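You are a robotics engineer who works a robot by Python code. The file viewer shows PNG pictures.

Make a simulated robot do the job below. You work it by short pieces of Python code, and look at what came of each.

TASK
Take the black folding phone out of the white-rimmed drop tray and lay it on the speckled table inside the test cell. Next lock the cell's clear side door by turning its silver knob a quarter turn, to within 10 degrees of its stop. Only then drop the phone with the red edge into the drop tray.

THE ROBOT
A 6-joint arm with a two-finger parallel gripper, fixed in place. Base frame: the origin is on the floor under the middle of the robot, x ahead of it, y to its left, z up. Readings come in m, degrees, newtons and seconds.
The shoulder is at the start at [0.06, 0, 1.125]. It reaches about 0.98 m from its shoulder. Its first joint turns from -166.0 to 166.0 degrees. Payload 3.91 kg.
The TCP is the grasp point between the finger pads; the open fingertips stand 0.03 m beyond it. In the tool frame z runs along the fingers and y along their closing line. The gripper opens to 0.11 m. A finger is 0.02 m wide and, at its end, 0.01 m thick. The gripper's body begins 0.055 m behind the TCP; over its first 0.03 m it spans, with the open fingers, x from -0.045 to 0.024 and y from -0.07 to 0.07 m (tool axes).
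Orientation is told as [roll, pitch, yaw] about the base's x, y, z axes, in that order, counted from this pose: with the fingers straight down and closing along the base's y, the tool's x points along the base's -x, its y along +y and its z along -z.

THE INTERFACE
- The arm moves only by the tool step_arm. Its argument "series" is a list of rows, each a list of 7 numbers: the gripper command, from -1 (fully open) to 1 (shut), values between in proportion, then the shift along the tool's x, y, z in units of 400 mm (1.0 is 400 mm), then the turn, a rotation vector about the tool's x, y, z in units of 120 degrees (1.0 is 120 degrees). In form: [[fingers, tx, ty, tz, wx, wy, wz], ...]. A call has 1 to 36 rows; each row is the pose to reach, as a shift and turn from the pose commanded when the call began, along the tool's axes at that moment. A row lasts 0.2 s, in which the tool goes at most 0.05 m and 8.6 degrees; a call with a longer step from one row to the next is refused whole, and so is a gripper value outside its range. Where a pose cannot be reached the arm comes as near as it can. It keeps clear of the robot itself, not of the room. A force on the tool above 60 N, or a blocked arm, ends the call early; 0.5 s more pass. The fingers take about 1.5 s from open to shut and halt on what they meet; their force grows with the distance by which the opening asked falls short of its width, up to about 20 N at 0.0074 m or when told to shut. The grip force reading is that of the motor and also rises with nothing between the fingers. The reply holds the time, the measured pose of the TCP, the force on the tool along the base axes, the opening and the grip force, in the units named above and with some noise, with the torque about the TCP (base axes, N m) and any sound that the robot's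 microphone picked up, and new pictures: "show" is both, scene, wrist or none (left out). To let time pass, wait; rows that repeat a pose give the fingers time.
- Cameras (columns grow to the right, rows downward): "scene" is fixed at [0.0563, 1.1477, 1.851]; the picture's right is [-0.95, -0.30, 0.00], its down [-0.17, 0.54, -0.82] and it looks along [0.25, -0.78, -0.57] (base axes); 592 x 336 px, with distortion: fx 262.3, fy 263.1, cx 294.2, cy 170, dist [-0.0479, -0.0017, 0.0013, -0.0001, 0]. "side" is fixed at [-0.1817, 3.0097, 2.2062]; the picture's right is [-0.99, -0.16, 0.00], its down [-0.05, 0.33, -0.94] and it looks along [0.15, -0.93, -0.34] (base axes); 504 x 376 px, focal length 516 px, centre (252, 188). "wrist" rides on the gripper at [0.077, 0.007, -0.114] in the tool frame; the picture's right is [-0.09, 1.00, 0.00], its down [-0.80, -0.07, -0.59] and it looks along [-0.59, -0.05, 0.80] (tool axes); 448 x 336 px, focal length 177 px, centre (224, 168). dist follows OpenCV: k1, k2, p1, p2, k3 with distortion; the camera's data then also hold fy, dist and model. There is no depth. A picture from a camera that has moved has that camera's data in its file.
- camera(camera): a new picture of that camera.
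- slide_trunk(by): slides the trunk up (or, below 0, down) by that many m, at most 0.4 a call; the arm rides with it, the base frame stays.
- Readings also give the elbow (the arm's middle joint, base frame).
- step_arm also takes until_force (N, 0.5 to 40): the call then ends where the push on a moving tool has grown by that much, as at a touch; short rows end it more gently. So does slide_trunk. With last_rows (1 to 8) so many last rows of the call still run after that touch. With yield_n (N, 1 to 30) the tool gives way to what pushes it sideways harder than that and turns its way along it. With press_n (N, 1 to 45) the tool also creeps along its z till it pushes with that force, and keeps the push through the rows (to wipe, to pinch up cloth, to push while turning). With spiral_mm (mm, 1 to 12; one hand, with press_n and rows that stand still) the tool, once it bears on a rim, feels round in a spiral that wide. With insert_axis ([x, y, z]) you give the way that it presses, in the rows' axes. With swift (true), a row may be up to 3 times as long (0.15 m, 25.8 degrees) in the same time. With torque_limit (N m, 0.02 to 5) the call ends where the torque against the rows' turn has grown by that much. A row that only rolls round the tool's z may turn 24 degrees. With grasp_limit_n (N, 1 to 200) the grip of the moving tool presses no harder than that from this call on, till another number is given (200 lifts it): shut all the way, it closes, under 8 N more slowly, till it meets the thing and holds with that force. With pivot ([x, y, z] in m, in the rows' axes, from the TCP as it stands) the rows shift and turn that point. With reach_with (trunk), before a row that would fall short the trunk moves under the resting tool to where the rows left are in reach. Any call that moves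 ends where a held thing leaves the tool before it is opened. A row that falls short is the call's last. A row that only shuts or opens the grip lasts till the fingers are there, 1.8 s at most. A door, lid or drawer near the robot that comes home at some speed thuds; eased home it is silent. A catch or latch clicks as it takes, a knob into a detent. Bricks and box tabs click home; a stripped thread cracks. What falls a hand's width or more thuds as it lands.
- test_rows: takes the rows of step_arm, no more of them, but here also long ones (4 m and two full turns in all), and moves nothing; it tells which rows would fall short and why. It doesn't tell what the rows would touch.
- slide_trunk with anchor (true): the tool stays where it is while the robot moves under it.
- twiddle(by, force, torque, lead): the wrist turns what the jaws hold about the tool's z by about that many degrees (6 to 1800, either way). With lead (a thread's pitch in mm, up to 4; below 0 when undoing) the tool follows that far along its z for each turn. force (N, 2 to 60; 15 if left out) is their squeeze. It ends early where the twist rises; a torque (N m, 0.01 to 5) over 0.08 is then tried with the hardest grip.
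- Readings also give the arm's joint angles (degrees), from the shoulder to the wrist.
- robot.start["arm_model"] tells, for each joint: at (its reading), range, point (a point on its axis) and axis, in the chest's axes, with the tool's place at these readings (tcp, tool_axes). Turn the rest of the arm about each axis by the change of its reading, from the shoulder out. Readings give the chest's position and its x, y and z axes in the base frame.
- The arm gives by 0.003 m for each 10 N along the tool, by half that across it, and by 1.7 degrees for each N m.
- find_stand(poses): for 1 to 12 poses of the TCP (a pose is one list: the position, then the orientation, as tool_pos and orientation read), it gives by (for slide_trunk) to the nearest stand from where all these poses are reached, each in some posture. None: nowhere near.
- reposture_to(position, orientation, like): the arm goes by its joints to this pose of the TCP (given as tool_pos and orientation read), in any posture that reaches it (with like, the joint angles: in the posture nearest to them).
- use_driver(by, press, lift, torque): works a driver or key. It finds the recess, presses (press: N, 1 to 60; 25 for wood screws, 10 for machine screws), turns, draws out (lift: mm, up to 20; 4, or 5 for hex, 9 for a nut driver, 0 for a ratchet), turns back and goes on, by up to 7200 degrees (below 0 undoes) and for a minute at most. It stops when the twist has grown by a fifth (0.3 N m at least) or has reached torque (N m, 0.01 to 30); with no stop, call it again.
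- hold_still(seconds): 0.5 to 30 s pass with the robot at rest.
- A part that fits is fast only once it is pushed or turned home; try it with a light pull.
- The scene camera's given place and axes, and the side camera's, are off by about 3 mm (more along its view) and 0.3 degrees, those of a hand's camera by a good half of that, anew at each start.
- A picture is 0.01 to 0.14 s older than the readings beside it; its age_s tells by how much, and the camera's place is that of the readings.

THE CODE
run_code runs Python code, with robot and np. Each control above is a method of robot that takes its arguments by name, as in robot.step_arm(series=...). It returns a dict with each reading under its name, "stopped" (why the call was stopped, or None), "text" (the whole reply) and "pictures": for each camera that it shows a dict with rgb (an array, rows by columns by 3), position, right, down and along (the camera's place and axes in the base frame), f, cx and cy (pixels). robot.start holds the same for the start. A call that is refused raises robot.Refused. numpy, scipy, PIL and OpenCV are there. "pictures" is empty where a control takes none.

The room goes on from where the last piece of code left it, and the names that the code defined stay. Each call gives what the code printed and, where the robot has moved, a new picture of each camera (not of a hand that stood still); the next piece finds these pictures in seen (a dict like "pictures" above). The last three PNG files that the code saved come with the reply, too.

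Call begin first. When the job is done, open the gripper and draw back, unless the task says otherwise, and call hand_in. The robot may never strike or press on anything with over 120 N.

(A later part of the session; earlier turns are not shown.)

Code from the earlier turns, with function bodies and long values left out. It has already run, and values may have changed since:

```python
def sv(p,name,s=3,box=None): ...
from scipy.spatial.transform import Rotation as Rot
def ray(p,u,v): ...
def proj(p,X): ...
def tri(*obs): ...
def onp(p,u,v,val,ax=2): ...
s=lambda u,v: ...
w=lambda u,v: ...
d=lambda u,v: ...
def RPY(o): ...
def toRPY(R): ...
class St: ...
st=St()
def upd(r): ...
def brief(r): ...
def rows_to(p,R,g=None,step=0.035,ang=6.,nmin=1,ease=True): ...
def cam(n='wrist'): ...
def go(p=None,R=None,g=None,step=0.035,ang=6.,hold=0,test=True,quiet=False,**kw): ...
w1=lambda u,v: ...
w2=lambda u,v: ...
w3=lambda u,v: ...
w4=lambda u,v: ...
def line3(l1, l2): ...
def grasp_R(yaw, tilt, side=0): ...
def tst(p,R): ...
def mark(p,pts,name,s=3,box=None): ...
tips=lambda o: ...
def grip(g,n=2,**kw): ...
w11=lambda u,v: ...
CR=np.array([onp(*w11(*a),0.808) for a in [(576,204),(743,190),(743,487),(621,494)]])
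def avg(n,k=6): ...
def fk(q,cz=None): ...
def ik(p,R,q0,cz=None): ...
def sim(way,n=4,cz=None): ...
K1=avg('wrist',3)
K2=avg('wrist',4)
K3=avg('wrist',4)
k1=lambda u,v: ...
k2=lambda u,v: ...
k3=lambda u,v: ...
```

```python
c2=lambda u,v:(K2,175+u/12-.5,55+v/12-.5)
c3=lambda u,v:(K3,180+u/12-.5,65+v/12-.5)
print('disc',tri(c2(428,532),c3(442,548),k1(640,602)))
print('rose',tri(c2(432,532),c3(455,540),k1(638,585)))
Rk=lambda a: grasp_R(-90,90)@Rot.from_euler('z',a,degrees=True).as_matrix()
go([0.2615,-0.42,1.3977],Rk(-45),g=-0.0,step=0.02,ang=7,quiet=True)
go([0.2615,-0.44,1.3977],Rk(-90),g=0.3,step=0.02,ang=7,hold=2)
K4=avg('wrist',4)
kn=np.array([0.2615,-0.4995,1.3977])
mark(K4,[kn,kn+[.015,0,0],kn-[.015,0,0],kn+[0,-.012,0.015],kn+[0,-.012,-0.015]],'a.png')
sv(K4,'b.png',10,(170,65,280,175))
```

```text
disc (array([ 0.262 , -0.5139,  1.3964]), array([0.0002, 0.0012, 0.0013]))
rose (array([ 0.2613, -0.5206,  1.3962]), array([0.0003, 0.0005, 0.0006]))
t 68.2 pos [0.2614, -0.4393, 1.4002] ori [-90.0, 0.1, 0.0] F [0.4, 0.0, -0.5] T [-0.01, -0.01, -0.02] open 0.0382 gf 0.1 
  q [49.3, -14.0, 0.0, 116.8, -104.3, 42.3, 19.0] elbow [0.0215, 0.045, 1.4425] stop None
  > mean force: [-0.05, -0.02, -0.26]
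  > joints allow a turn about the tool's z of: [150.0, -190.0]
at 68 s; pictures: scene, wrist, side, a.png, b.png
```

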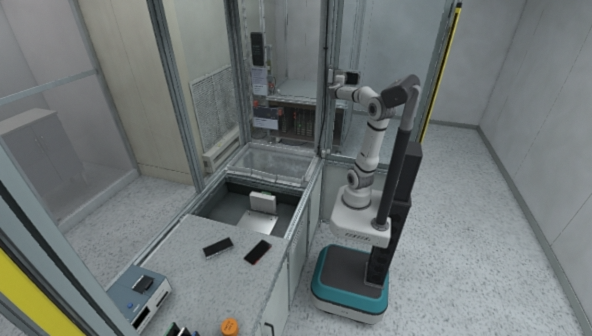

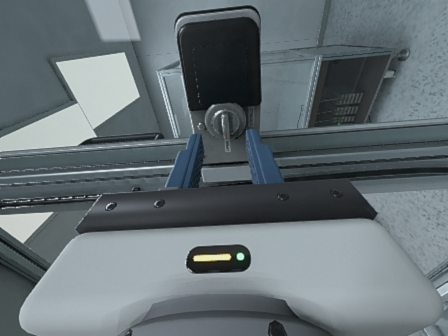

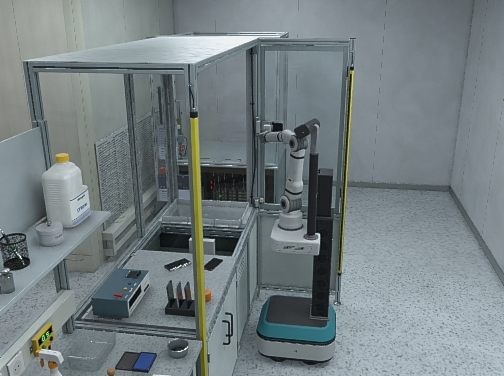

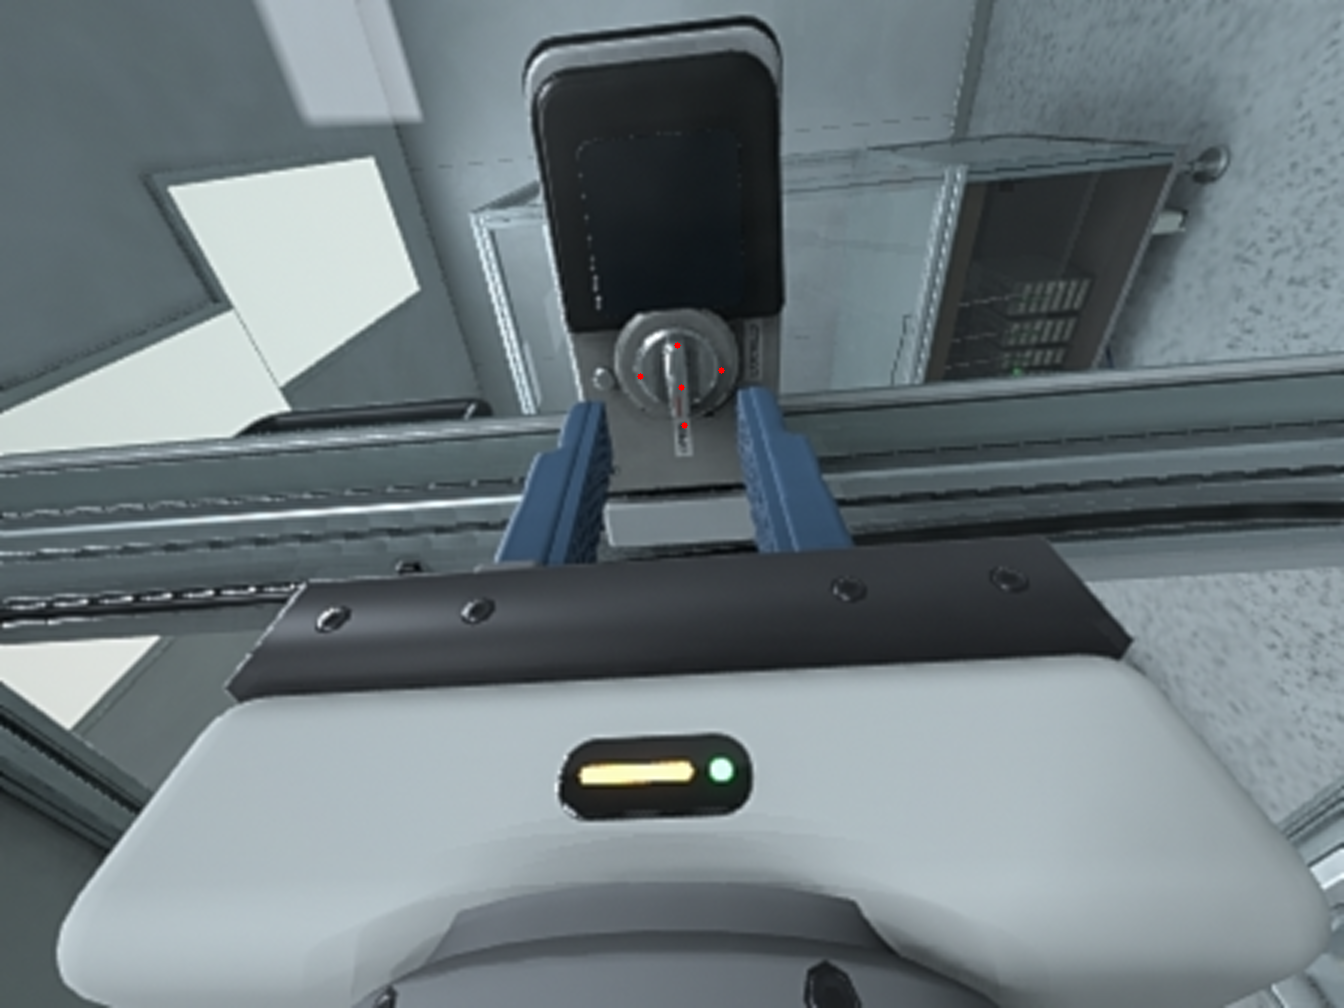

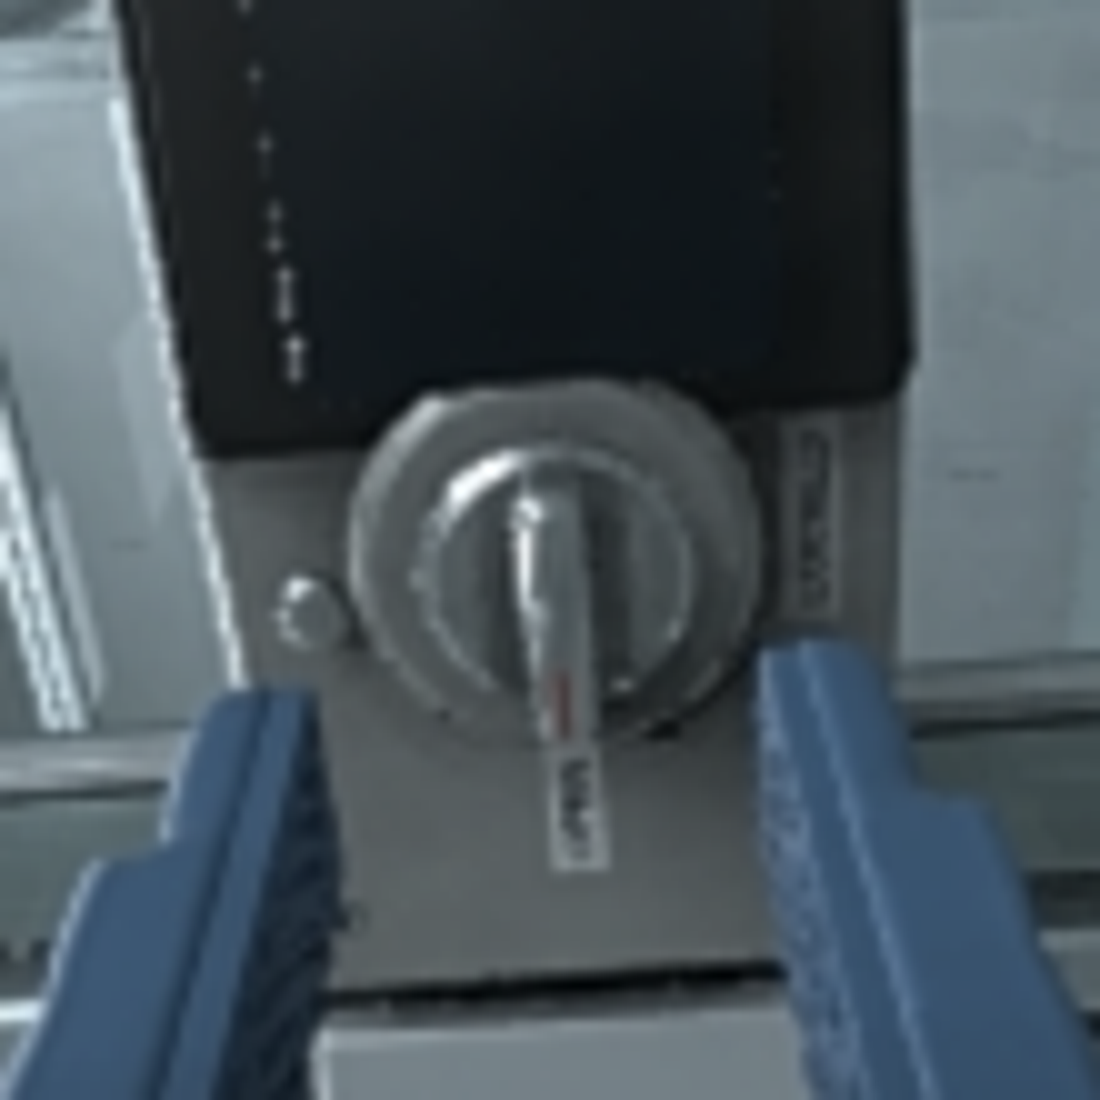

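```python
c4=lambda u,v:(K4,170+u/10-.5,65+v/10-.5)
print('red',tri(c2(505,535),c3(462,586),c4(562,703),k1(683,627)))
print('disc',tri(c2(428,532),c3(442,548),k1(640,602),c4(555,575)))
print('rose',tri(c2(432,532),c3(455,540),k1(638,585),c4(555,562)))
print('rose4',onp(*c4(555,562),-0.5206,1),onp(*c4(555,575),-0.5139,1),onp(*c4(550,500),-0.5,1),onp(*c4(570,750),-0.5,1))
print(proj(K4,st.p+st.R@[0.01,0,0.03]),(170+54-.5))
go([0.2615,-0.462,1.3975],Rk(-90),g=0.55,step=0.006,hold=3)
K5=avg('wrist',4)
mark(K5,[kn,kn+[.015,0,0],kn-[.015,0,0]]+tips(st.r['opening']),'a.png',10,(170,75,280,185))
```

```text
red (array([ 0.2695, -0.5012,  1.3979]), array([0.0009, 0.0011, 0.0014, 0.0006]))
disc (array([ 0.2614, -0.5169,  1.3975]), array([0.0013, 0.0016, 0.001 , 0.0018]))
rose (array([ 0.2612, -0.5216,  1.3971]), array([0.0009, 0.0012, 0.0005, 0.0022]))
rose4 [ 0.2611 -0.5206  1.3993] [ 0.26   -0.5139  1.3992] [ 0.2466 -0.5     1.3987] [ 0.2746 -0.5     1.3989]
[223.3678 132.2407] 223.5
t 69.9 pos [0.2607, -0.4623, 1.3962] ori [-90.0, 0.0, -0.1] F [0.2, -0.3, 0.5] T [-0.03, 0.02, -0.03] open 0.0253 gf 0.1 
  q [52.0, -11.4, 0.0, 114.9, -106.5, 40.0, 21.2] elbow [0.0324, 0.0345, 1.4478] stop None
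  > mean force: [-0.04, 0.06, -0.06]
  > joints allow a turn about the tool's z of: [150.0, -190.0]
at 70 s; pictures: scene, wrist, side, a.png
```

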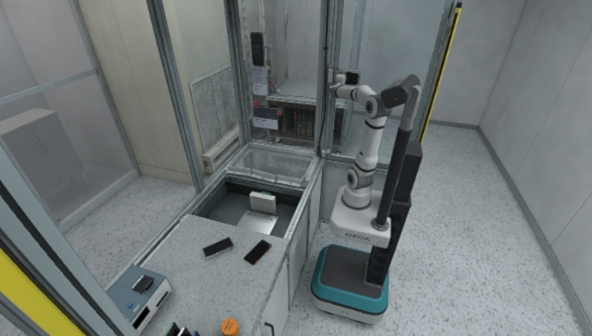

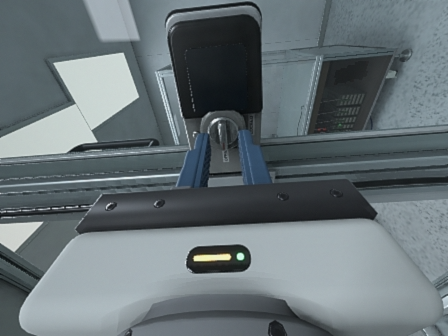

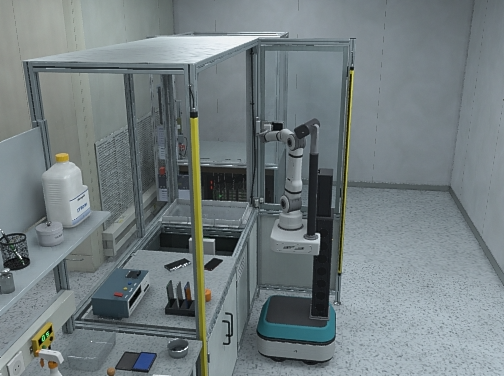

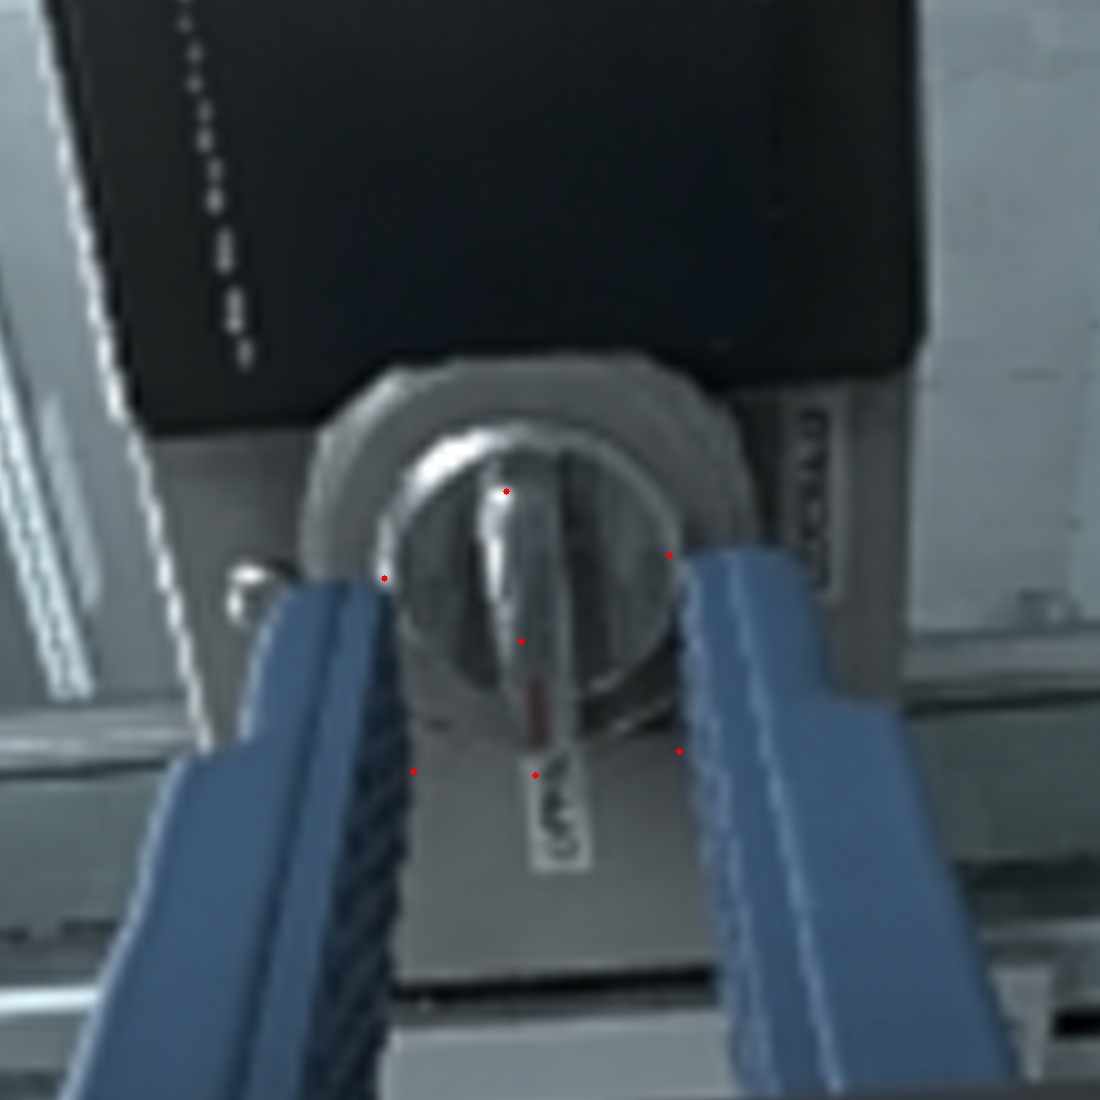

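```python
go([0.2612,-0.4815,1.3978],Rk(-90),step=0.002,hold=2,until_force=2.5)
K6=avg('wrist',2)
mark(K6,[kn,kn+[.015,0,0],kn-[.015,0,0]]+tips(st.r['opening']),'a.png',10,(170,75,280,185))
```

```text
t 72.9 pos [0.262, -0.482, 1.3976] ori [-90.0, 0.0, 0.0] F [-0.4, 0.7, 0.5] T [-0.04, 0.01, -0.01] open 0.0253 gf 0.0 
  q [53.8, -9.1, 0.0, 112.7, -107.6, 38.3, 22.1] elbow [0.0432, 0.0203, 1.4465] stop None
  > mean force: [-0.06, -0.09, 0.09]
  > joints allow a turn about the tool's z of: [150.0, -190.0]
at 73 s; pictures: scene, wrist, side, a.png
```

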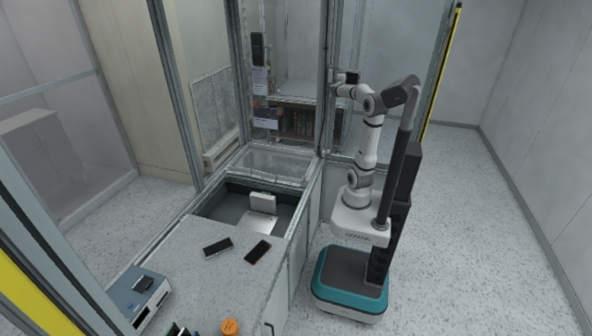

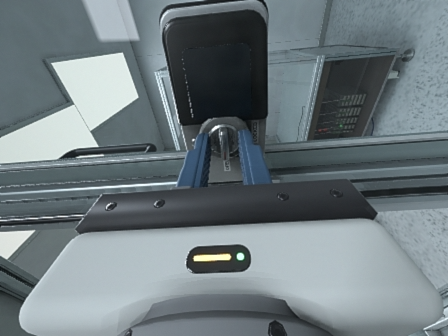

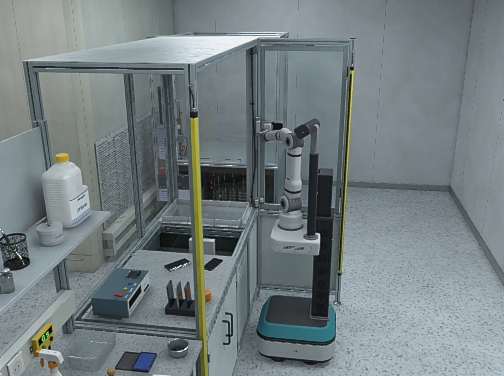

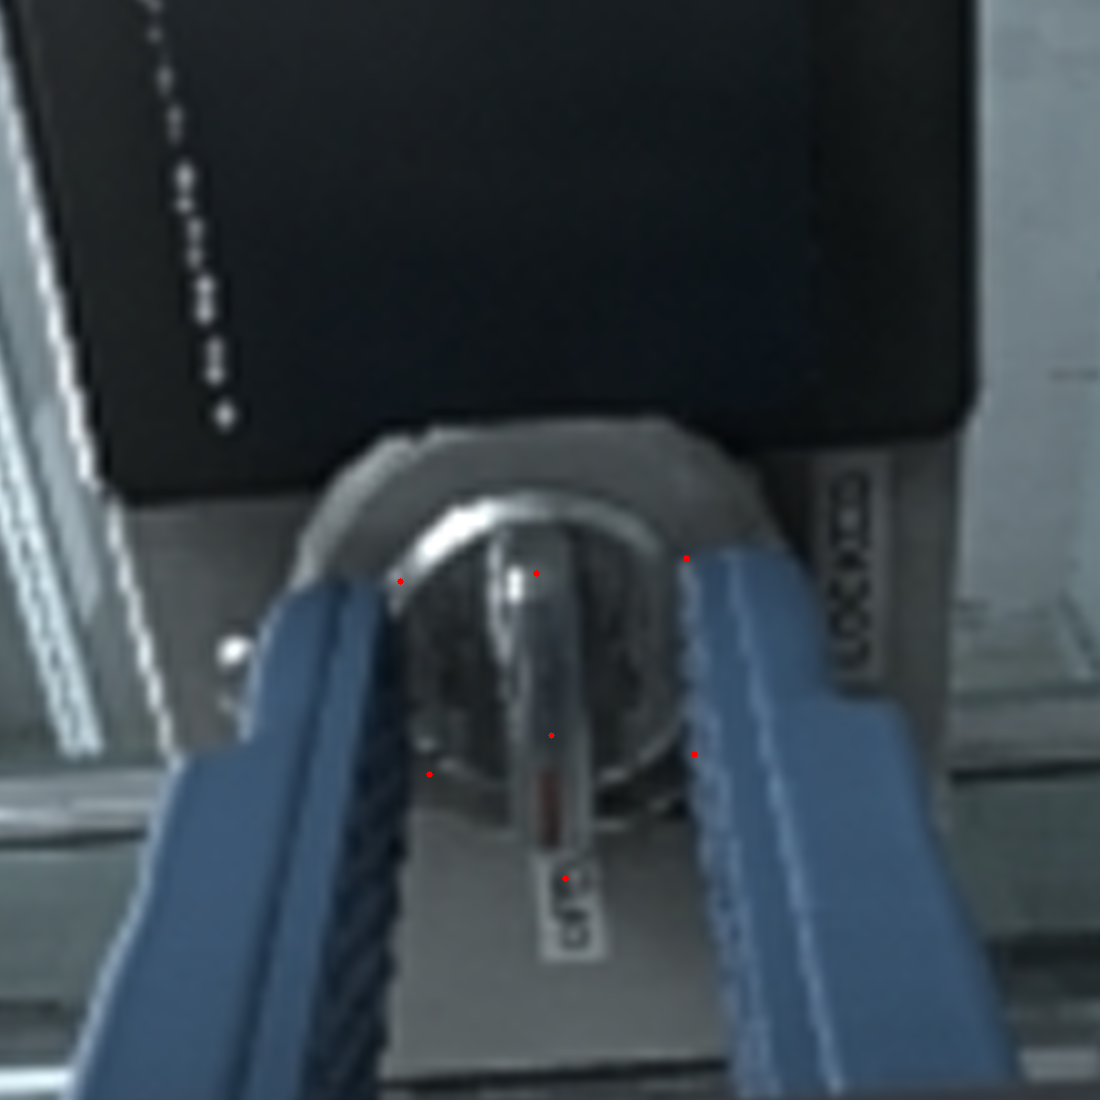

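```python
grip(0.8,2);grip(1,4)
def roll(a,step=3,tl=0.35,hold=2):
    n=int(np.ceil(abs(a)/step))
    rows=[[st.g,0,0,0,0,0,a*(i+1)/n/120] for i in range(n)];rows+=[rows[-1]]*hold
    r=upd(robot.step_arm(series=rows,torque_limit=tl));brief(r)
    print('roll now',Rot.from_matrix(Rk(-90).T@st.R).as_rotvec(degrees=True));return r
roll(-30)
sv(cam(),'a.png',6,(130,40,320,200))
```

```text
t 73.6 pos [0.2627, -0.4813, 1.3991] ori [-90.0, 0.0, -0.1] F [0.3, 0.3, 0.2] T [0.02, 0.01, 0.0] open 0.011 gf 0.1 
  q [53.8, -9.2, 0.0, 112.6, -107.4, 38.3, 21.9] elbow [0.0473, 0.0196, 1.4478] stop None
  > mean force: [0.12, -0.13, 0.18]
  > joints allow a turn about the tool's z of: [150.0, -190.0]
t 75.0 pos [0.2624, -0.4807, 1.398] ori [-90.0, 0.0, -0.1] F [-0.2, -0.1, -1.1] T [-0.04, 0.02, 0.03] open 0.0069 gf 20.1 
  q [53.8, -9.2, 0.0, 112.7, -107.5, 38.3, 22.0] elbow [0.0473, 0.0196, 1.4478] stop None
  > mean force: [-0.32, 0.04, 0.07]
  > joints allow a turn about the tool's z of: [150.0, -190.0]
t 77.5 pos [0.2624, -0.4806, 1.3981] ori [-89.8, 29.8, 0.1] F [0.3, 0.0, 0.5] T [-0.18, 0.02, -0.01] open 0.0069 gf 20.2 
  q [53.9, -9.2, 0.0, 112.7, -107.4, 38.1, -7.9] elbow [0.0475, 0.0205, 1.4497] stop None
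  > mean force: [0.13, -0.02, -0.02]
  > joints allow a turn about the tool's z of: [180.0, -160.0]
roll now [ -0.1695  -0.0457 -29.8001]
at 78 s; pictures: scene, wrist, side, a.png
```

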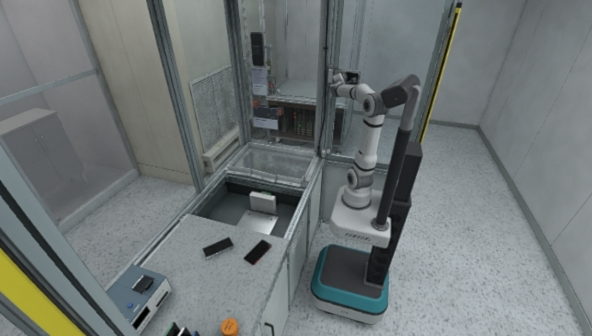

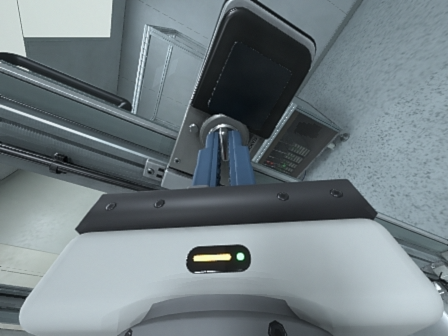

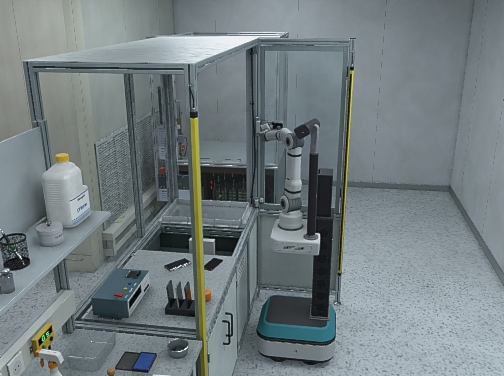

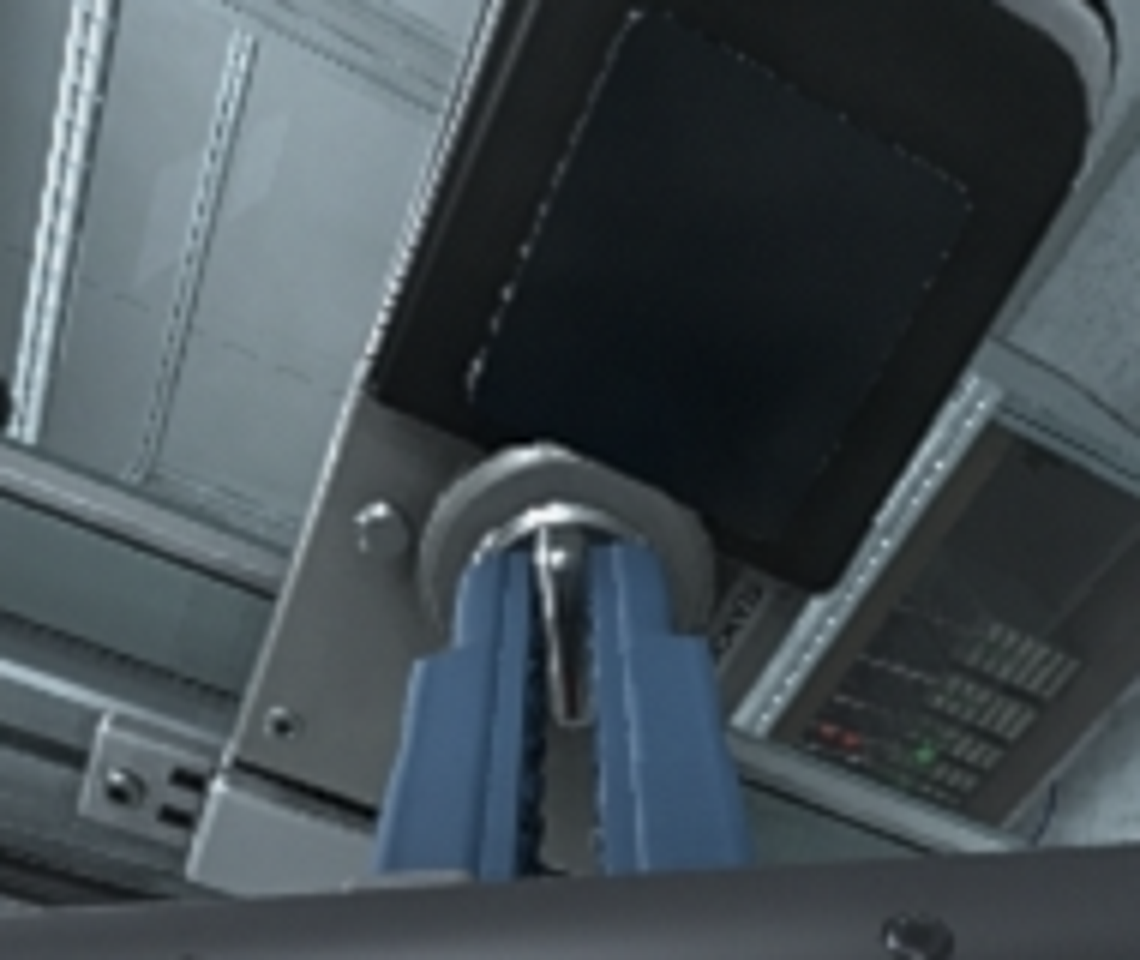

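```python
r=roll(-52,step=3,tl=0.3)
if r['stopped'] is None:
    r=roll(-12,step=0.6,tl=0.15)
sv(cam(),'a.png',6,(130,40,320,200))
```

```text
t 81.6 pos [0.2626, -0.4808, 1.3982] ori [-89.0, 81.6, 1.0] F [-0.3, -0.8, 0.8] T [-0.27, 0.01, -0.03] open 0.0069 gf 20.8 
  q [53.9, -9.1, 0.0, 112.6, -107.5, 38.2, -59.7] elbow [0.0452, 0.0217, 1.4464] stop None
  > mean force: [0.12, -0.08, 1.0]
  > joints allow a turn about the tool's z of: [230.0, -110.0]
roll now [ -0.1129  -0.1129 -81.6012]
t 85.2 pos [0.2626, -0.4808, 1.3982] ori [5.5, 89.8, 95.7] F [2.4, 0.7, 0.5] T [-0.03, -0.08, 0.03] open 0.0069 gf 20.0 
  q [53.9, -9.2, 0.0, 112.6, -107.3, 38.1, -68.3] elbow [0.0441, 0.023, 1.448] stop stopped in row 16: the torque grew by the amount asked; the commanded pose is now the measured one
  > joints allow a turn about the tool's z of: [240.0, -100.0]
  > heard: click
  > stopped in row 16: the torque grew by the amount asked; the commanded pose is now the measured one
roll now [  0.0007  -0.3134 -90.0193]
at 85 s; pictures: scene, wrist, side, a.png
```

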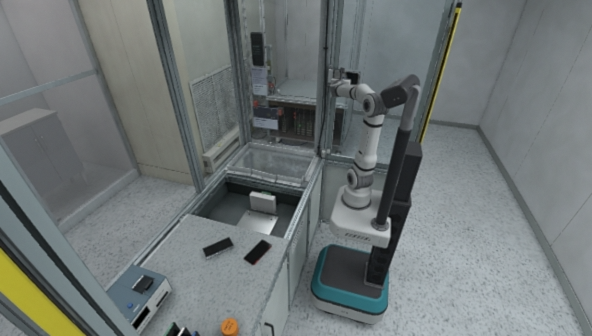

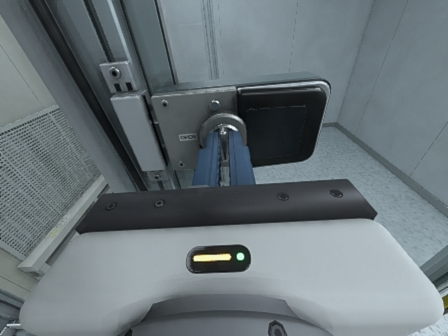

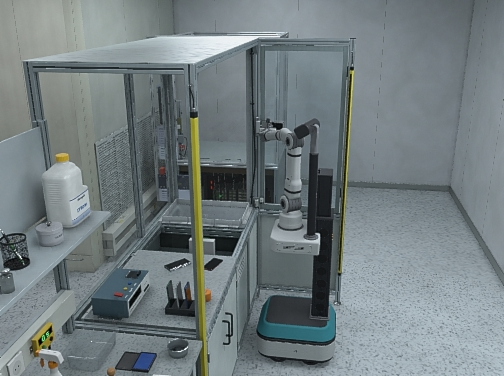

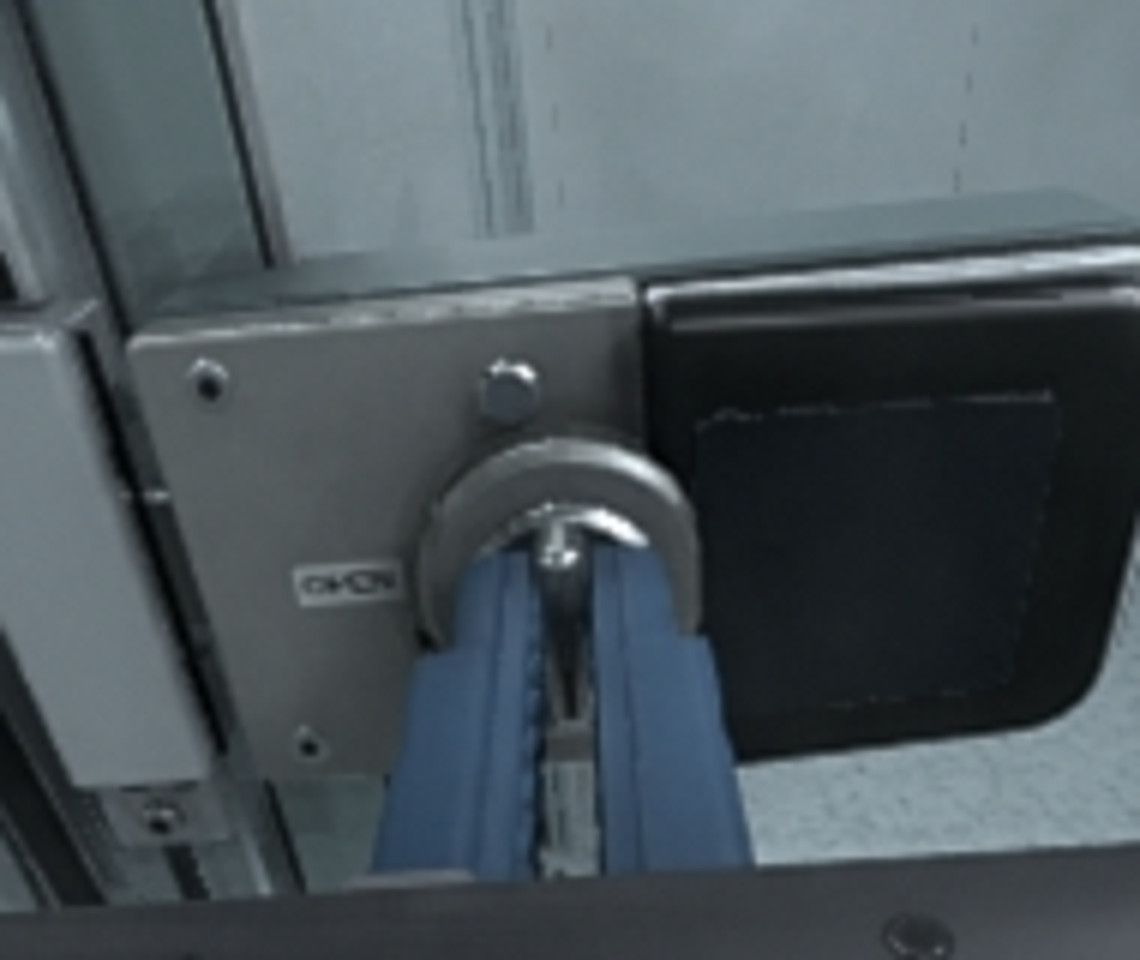

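```python
grip(0.8,2);grip(0.5,2)
go(st.p+[0,0.03,0],step=0.006,quiet=True)
go([0.262,-0.44,1.385],Rk(-180),g=-0.3,step=0.01,hold=3)
K7=avg('wrist',5);sv(K7,'a.png',8,(140,50,310,180))
```

```text
t 85.8 pos [0.2614, -0.4821, 1.3977] ori [7.7, 89.8, 97.7] F [-0.1, 0.3, 0.0] T [0.01, 0.0, 0.03] open 0.0107 gf 0.0 
  q [54.0, -9.2, 0.0, 112.7, -107.4, 38.0, -68.2] elbow [0.0436, 0.0219, 1.4502] stop None
  > mean force: [0.91, 0.35, 0.66]
  > joints allow a turn about the tool's z of: [240.0, -100.0]
t 86.8 pos [0.2617, -0.4815, 1.3968] ori [7.1, 89.7, 97.1] F [-0.1, 0.0, 0.3] T [0.01, -0.01, 0.01] open 0.0279 gf 0.1 
  q [53.9, -9.2, 0.0, 112.6, -107.3, 38.1, -68.2] elbow [0.0427, 0.0203, 1.45] stop None
  > mean force: [-0.05, -0.02, 0.09]
  > joints allow a turn about the tool's z of: [240.0, -100.0]
t 89.3 pos [0.2621, -0.4376, 1.3855] ori [-144.8, 89.9, -54.8] F [-0.2, -0.2, 0.0] T [-0.01, -0.03, 0.0] open 0.0715 gf 0.0 
  q [49.2, -13.7, 0.0, 118.9, -107.0, 43.1, -67.2] elbow [0.0215, 0.0447, 1.4458] stop None
  > mean force: [0.04, 0.33, -0.03]
  > joints allow a turn about the tool's z of: [240.0, -100.0]
at 89 s; pictures: scene, wrist, side, a.png
```

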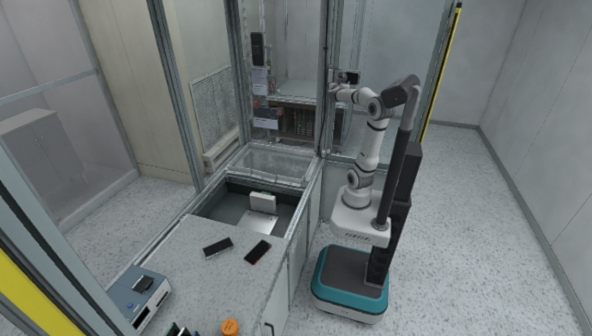

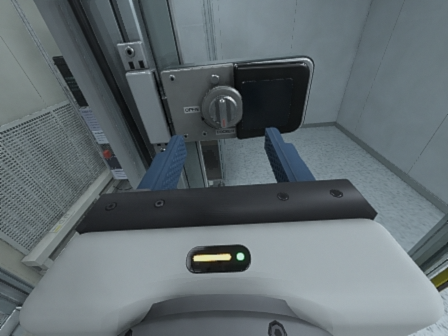

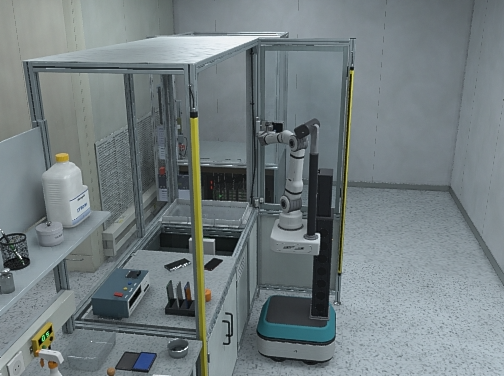

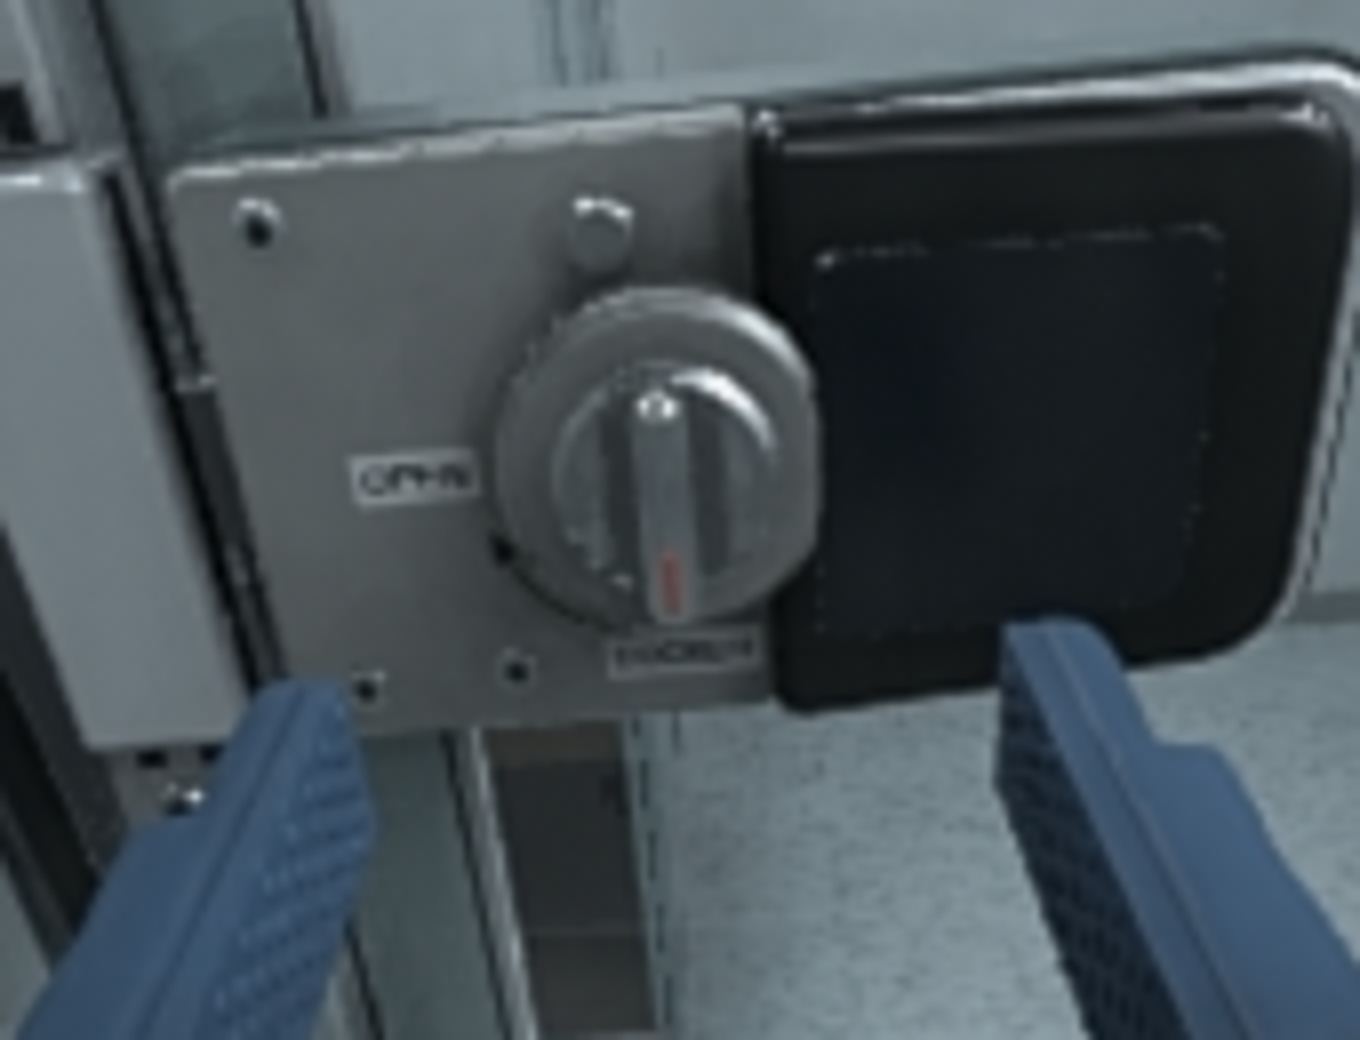

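```python
k7=lambda u,v:(K7,140+u/8-.5,50+v/8-.5)
a=onp(*k7(657,410),-0.5,1);b=onp(*k7(673,610),-0.5,1);print(a,b,'wing off vertical',np.degrees(np.arctan2((b-a)[0],-(b-a)[2])))
print('screws',onp(*k7(258,230),-0.5268,1),onp(*k7(367,688),-0.5246,1))
go([0.28,-0.38,1.40],Rk(-180),step=0.02,quiet=True)
go([0.30,-0.36,1.39],Rk(-90),ang=8,quiet=True)
go([0.30,-0.36,1.39],Rk(0),ang=8,quiet=True)
go([0.38,-0.30,1.35],grasp_R(-80,65),quiet=True)
go([0.50,-0.15,1.2],grasp_R(-40,20),quiet=True)
go([0.52,0.1,1.1],grasp_R(20,0),g=-0.65,quiet=True)
cr=CR.mean(0)
go([cr[0],cr[1],0.90],grasp_R(72.3,0),step=0.03,hold=2)
W12=cam();mark(W12,list(CR)+tips(st.r['opening']),'a.png')
```

```text
[ 0.2616 -0.5     1.4129] [ 0.262  -0.5     1.3871] wing off vertical 0.9038275429276986
screws [ 0.3123 -0.5268  1.4329] [ 0.3118 -0.5246  1.3683]
t 107.6 pos [0.47, 0.4245, 0.9015] ori [0.0, 0.0, 72.3] F [-0.4, 0.6, -0.1] T [0.02, 0.02, -0.01] open 0.0903 gf 0.0 
  q [-46.0, 40.7, 0.0, 91.4, 0.1, 47.9, -26.4] elbow [0.2624, 0.2073, 1.3239] stop None
  > mean force: [0.02, -0.31, -0.22]
  > joints allow a turn about the tool's z of: [200.0, -140.0]
at 108 s; pictures: scene, wrist, side, a.png
```

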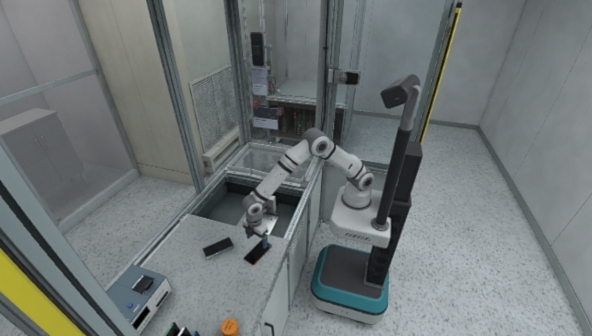

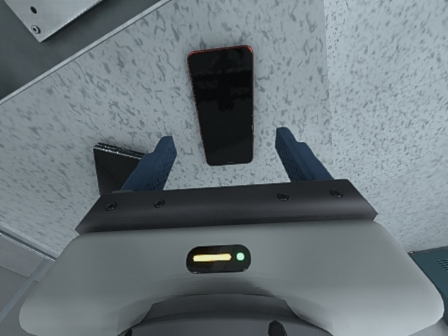

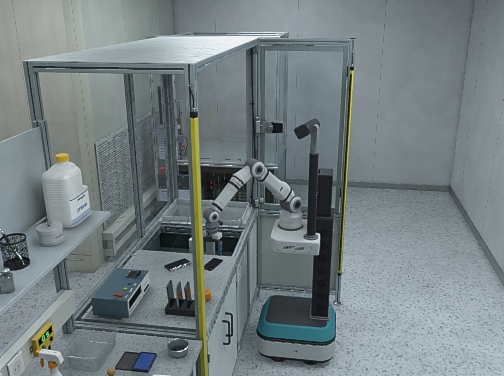

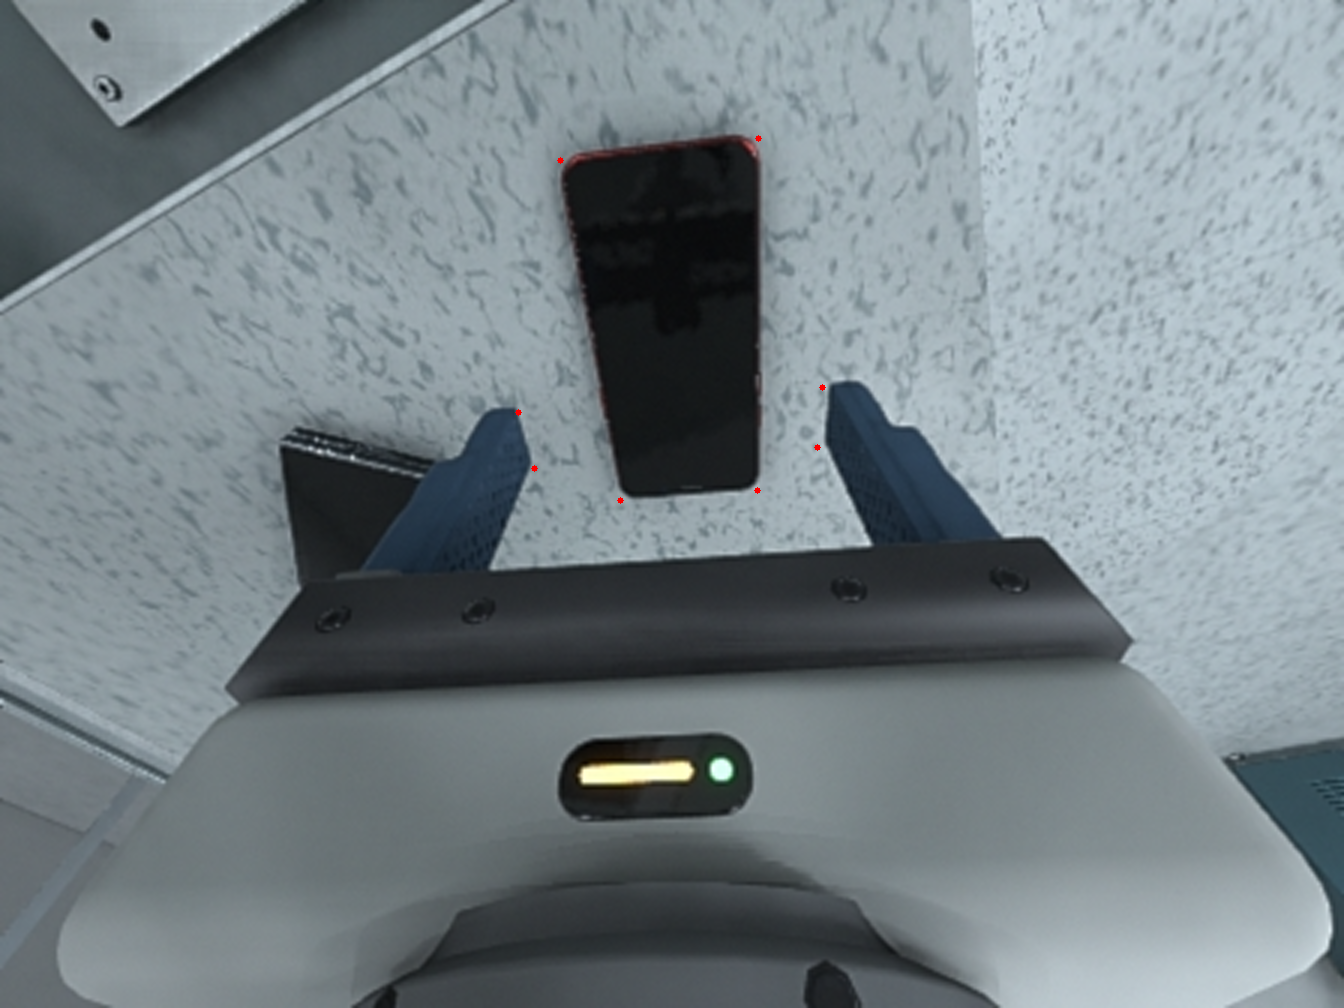

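```python
Rr=grasp_R(72.3,0)
go([cr[0],cr[1],0.842],Rr,step=0.015,until_force=4)
go([cr[0],cr[1]-0.0005,0.826],Rr,step=0.002,until_force=3)
go(st.p+[0,0,0.0008],quiet=True)
grip(-0.35,2);grip(1,3)
pr=st.p.copy()
go(st.p+[0,0,0.03],step=0.006,hold=3)
W13=cam();sv(W13,'a.png',3)
```

```text
t 110.4 pos [0.4678, 0.4244, 0.8431] ori [0.1, -0.1, 72.3] F [0.1, 0.3, -0.3] T [-0.02, 0.0, -0.03] open 0.0903 gf 0.1 
  q [-46.2, 45.9, 0.0, 92.3, 0.1, 41.7, -26.2] elbow [0.279, 0.2263, 1.2985] stop None
  > joints allow a turn about the tool's z of: [200.0, -140.0]
t 112.7 pos [0.468, 0.426, 0.8301] ori [0.0, -0.1, 72.3] F [0.0, 0.1, 1.5] T [-0.05, -0.02, 0.02] open 0.0903 gf 0.0 
  q [-46.3, 47.3, 0.0, 91.9, 0.0, 40.7, -26.0] elbow [0.2802, 0.2298, 1.2924] stop stopped in row 9: the force on the tool changed by as much as was asked; the commanded pose now lies on the row's line, as far along as the tool got
  > joints allow a turn about the tool's z of: [190.0, -140.0]
  > stopped in row 9: the force on the tool changed by as much as was asked; the commanded pose now lies on the row's line, as far along as the tool got
t 114.1 pos [0.4686, 0.4278, 0.8312] ori [0.0, -0.1, 72.3] F [-0.1, -0.4, 0.0] T [-0.03, -0.01, 0.01] open 0.0744 gf 0.0 
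  q [-46.4, 47.4, 0.0, 91.7, 0.1, 40.9, -26.0] elbow [0.2802, 0.2298, 1.2924] stop None
  > mean force: [0.11, -0.01, -0.14]
  > joints allow a turn about the tool's z of: [190.0, -140.0]
t 115.3 pos [0.4684, 0.4275, 0.8307] ori [0.0, -0.1, 72.3] F [0.2, 0.7, 0.2] T [-0.03, -0.02, -0.01] open 0.0673 gf 19.7 
  q [-46.3, 47.3, 0.0, 91.9, 0.1, 40.8, -26.0] elbow [0.2802, 0.2298, 1.2924] stop None
  > mean force: [-0.15, 0.04, 0.01]
  > joints allow a turn about the tool's z of: [190.0, -140.0]
t 117.4 pos [0.4689, 0.4283, 0.8593] ori [0.0, 0.0, 72.3] F [-0.2, 0.5, -1.4] T [-0.01, -0.02, 0.03] open 0.0673 gf 19.8 
  q [-46.4, 44.5, 0.0, 91.6, 0.1, 43.9, -26.0] elbow [0.2712, 0.2209, 1.307] stop None
  > mean force: [-0.18, -0.24, -1.52]
  > joints allow a turn about the tool's z of: [190.0, -140.0]
at 117 s; pictures: scene, wrist, side, a.png
```

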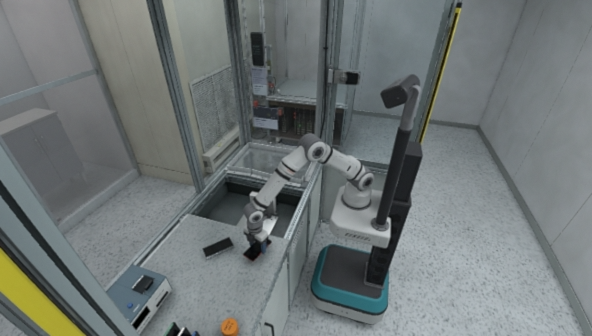

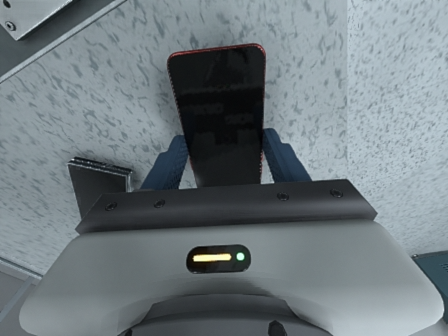

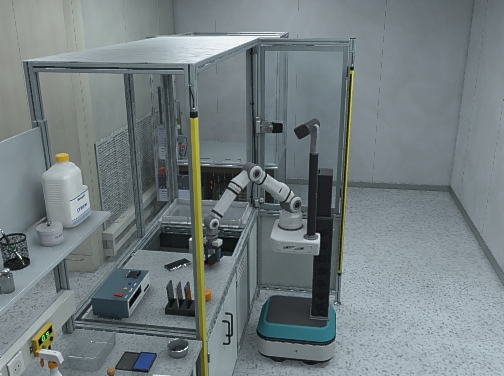

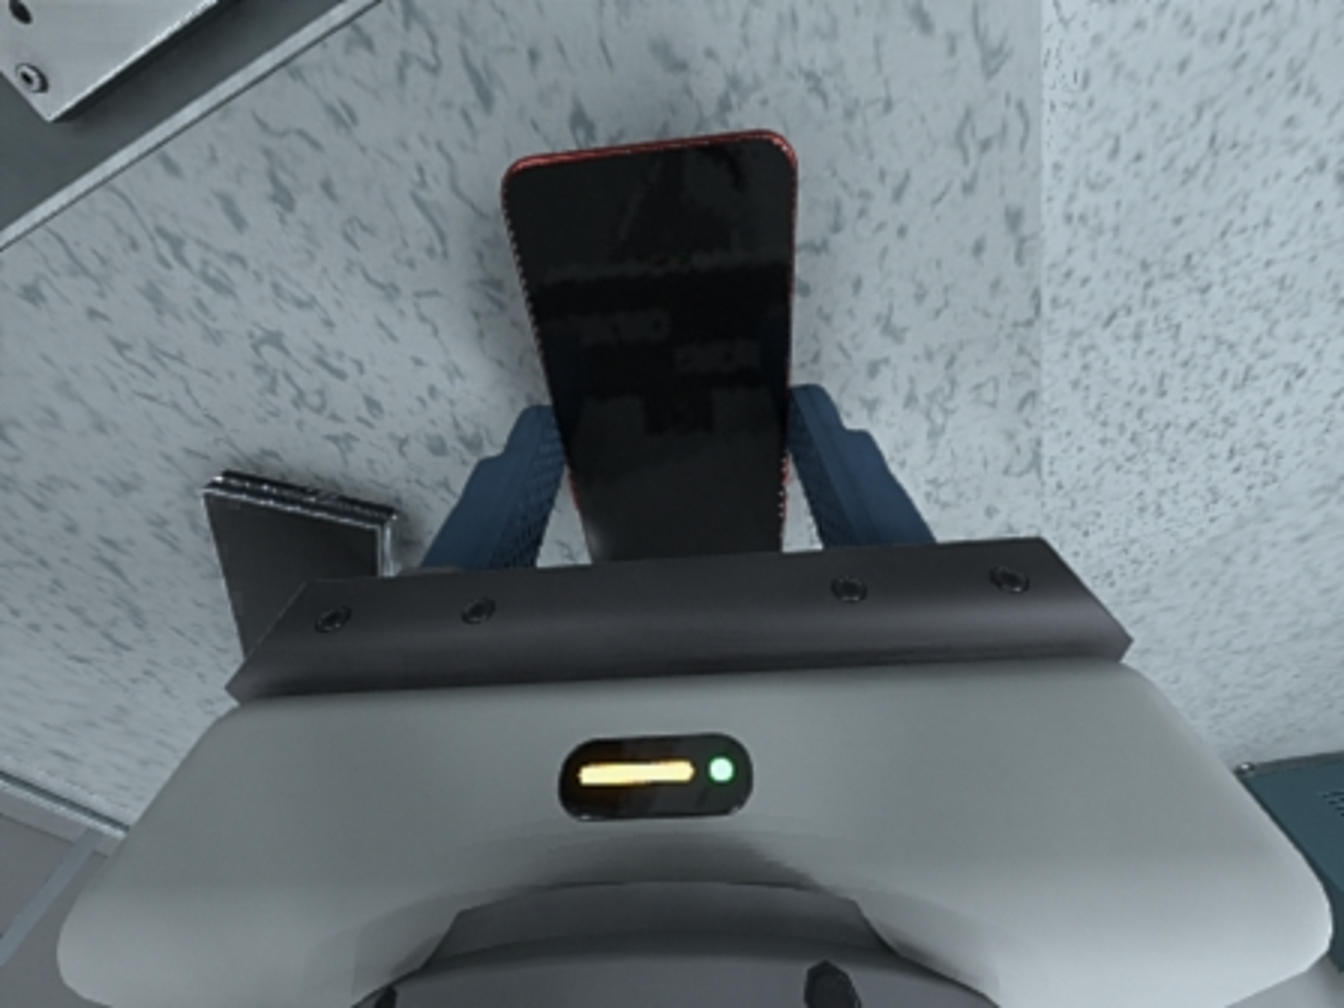

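```python
go([0.49,0.40,0.97],step=0.02,quiet=True)
go([0.58,0.05,0.98],grasp_R(35,0),step=0.025,quiet=True)
go([0.66,-0.335,0.97],grasp_R(0,0),step=0.025,quiet=True)
go([0.66,-0.335,0.925],grasp_R(0,0),step=0.01,hold=3)
W14=cam();sv(W14,'a.png',3)
```

```text
t 128.7 pos [0.661, -0.3334, 0.9245] ori [-0.1, -0.1, -0.3] F [0.3, 0.5, -2.4] T [0.01, 0.02, 0.03] open 0.0673 gf 19.5 
  q [29.0, 52.2, 0.0, 64.6, -0.1, 63.1, -28.7] elbow [0.3556, -0.1666, 1.2606] stop None
  > mean force: [-0.16, -0.13, -1.69]
  > joints allow a turn about the tool's z of: [200.0, -140.0]
at 129 s; pictures: scene, wrist, side, a.png
```

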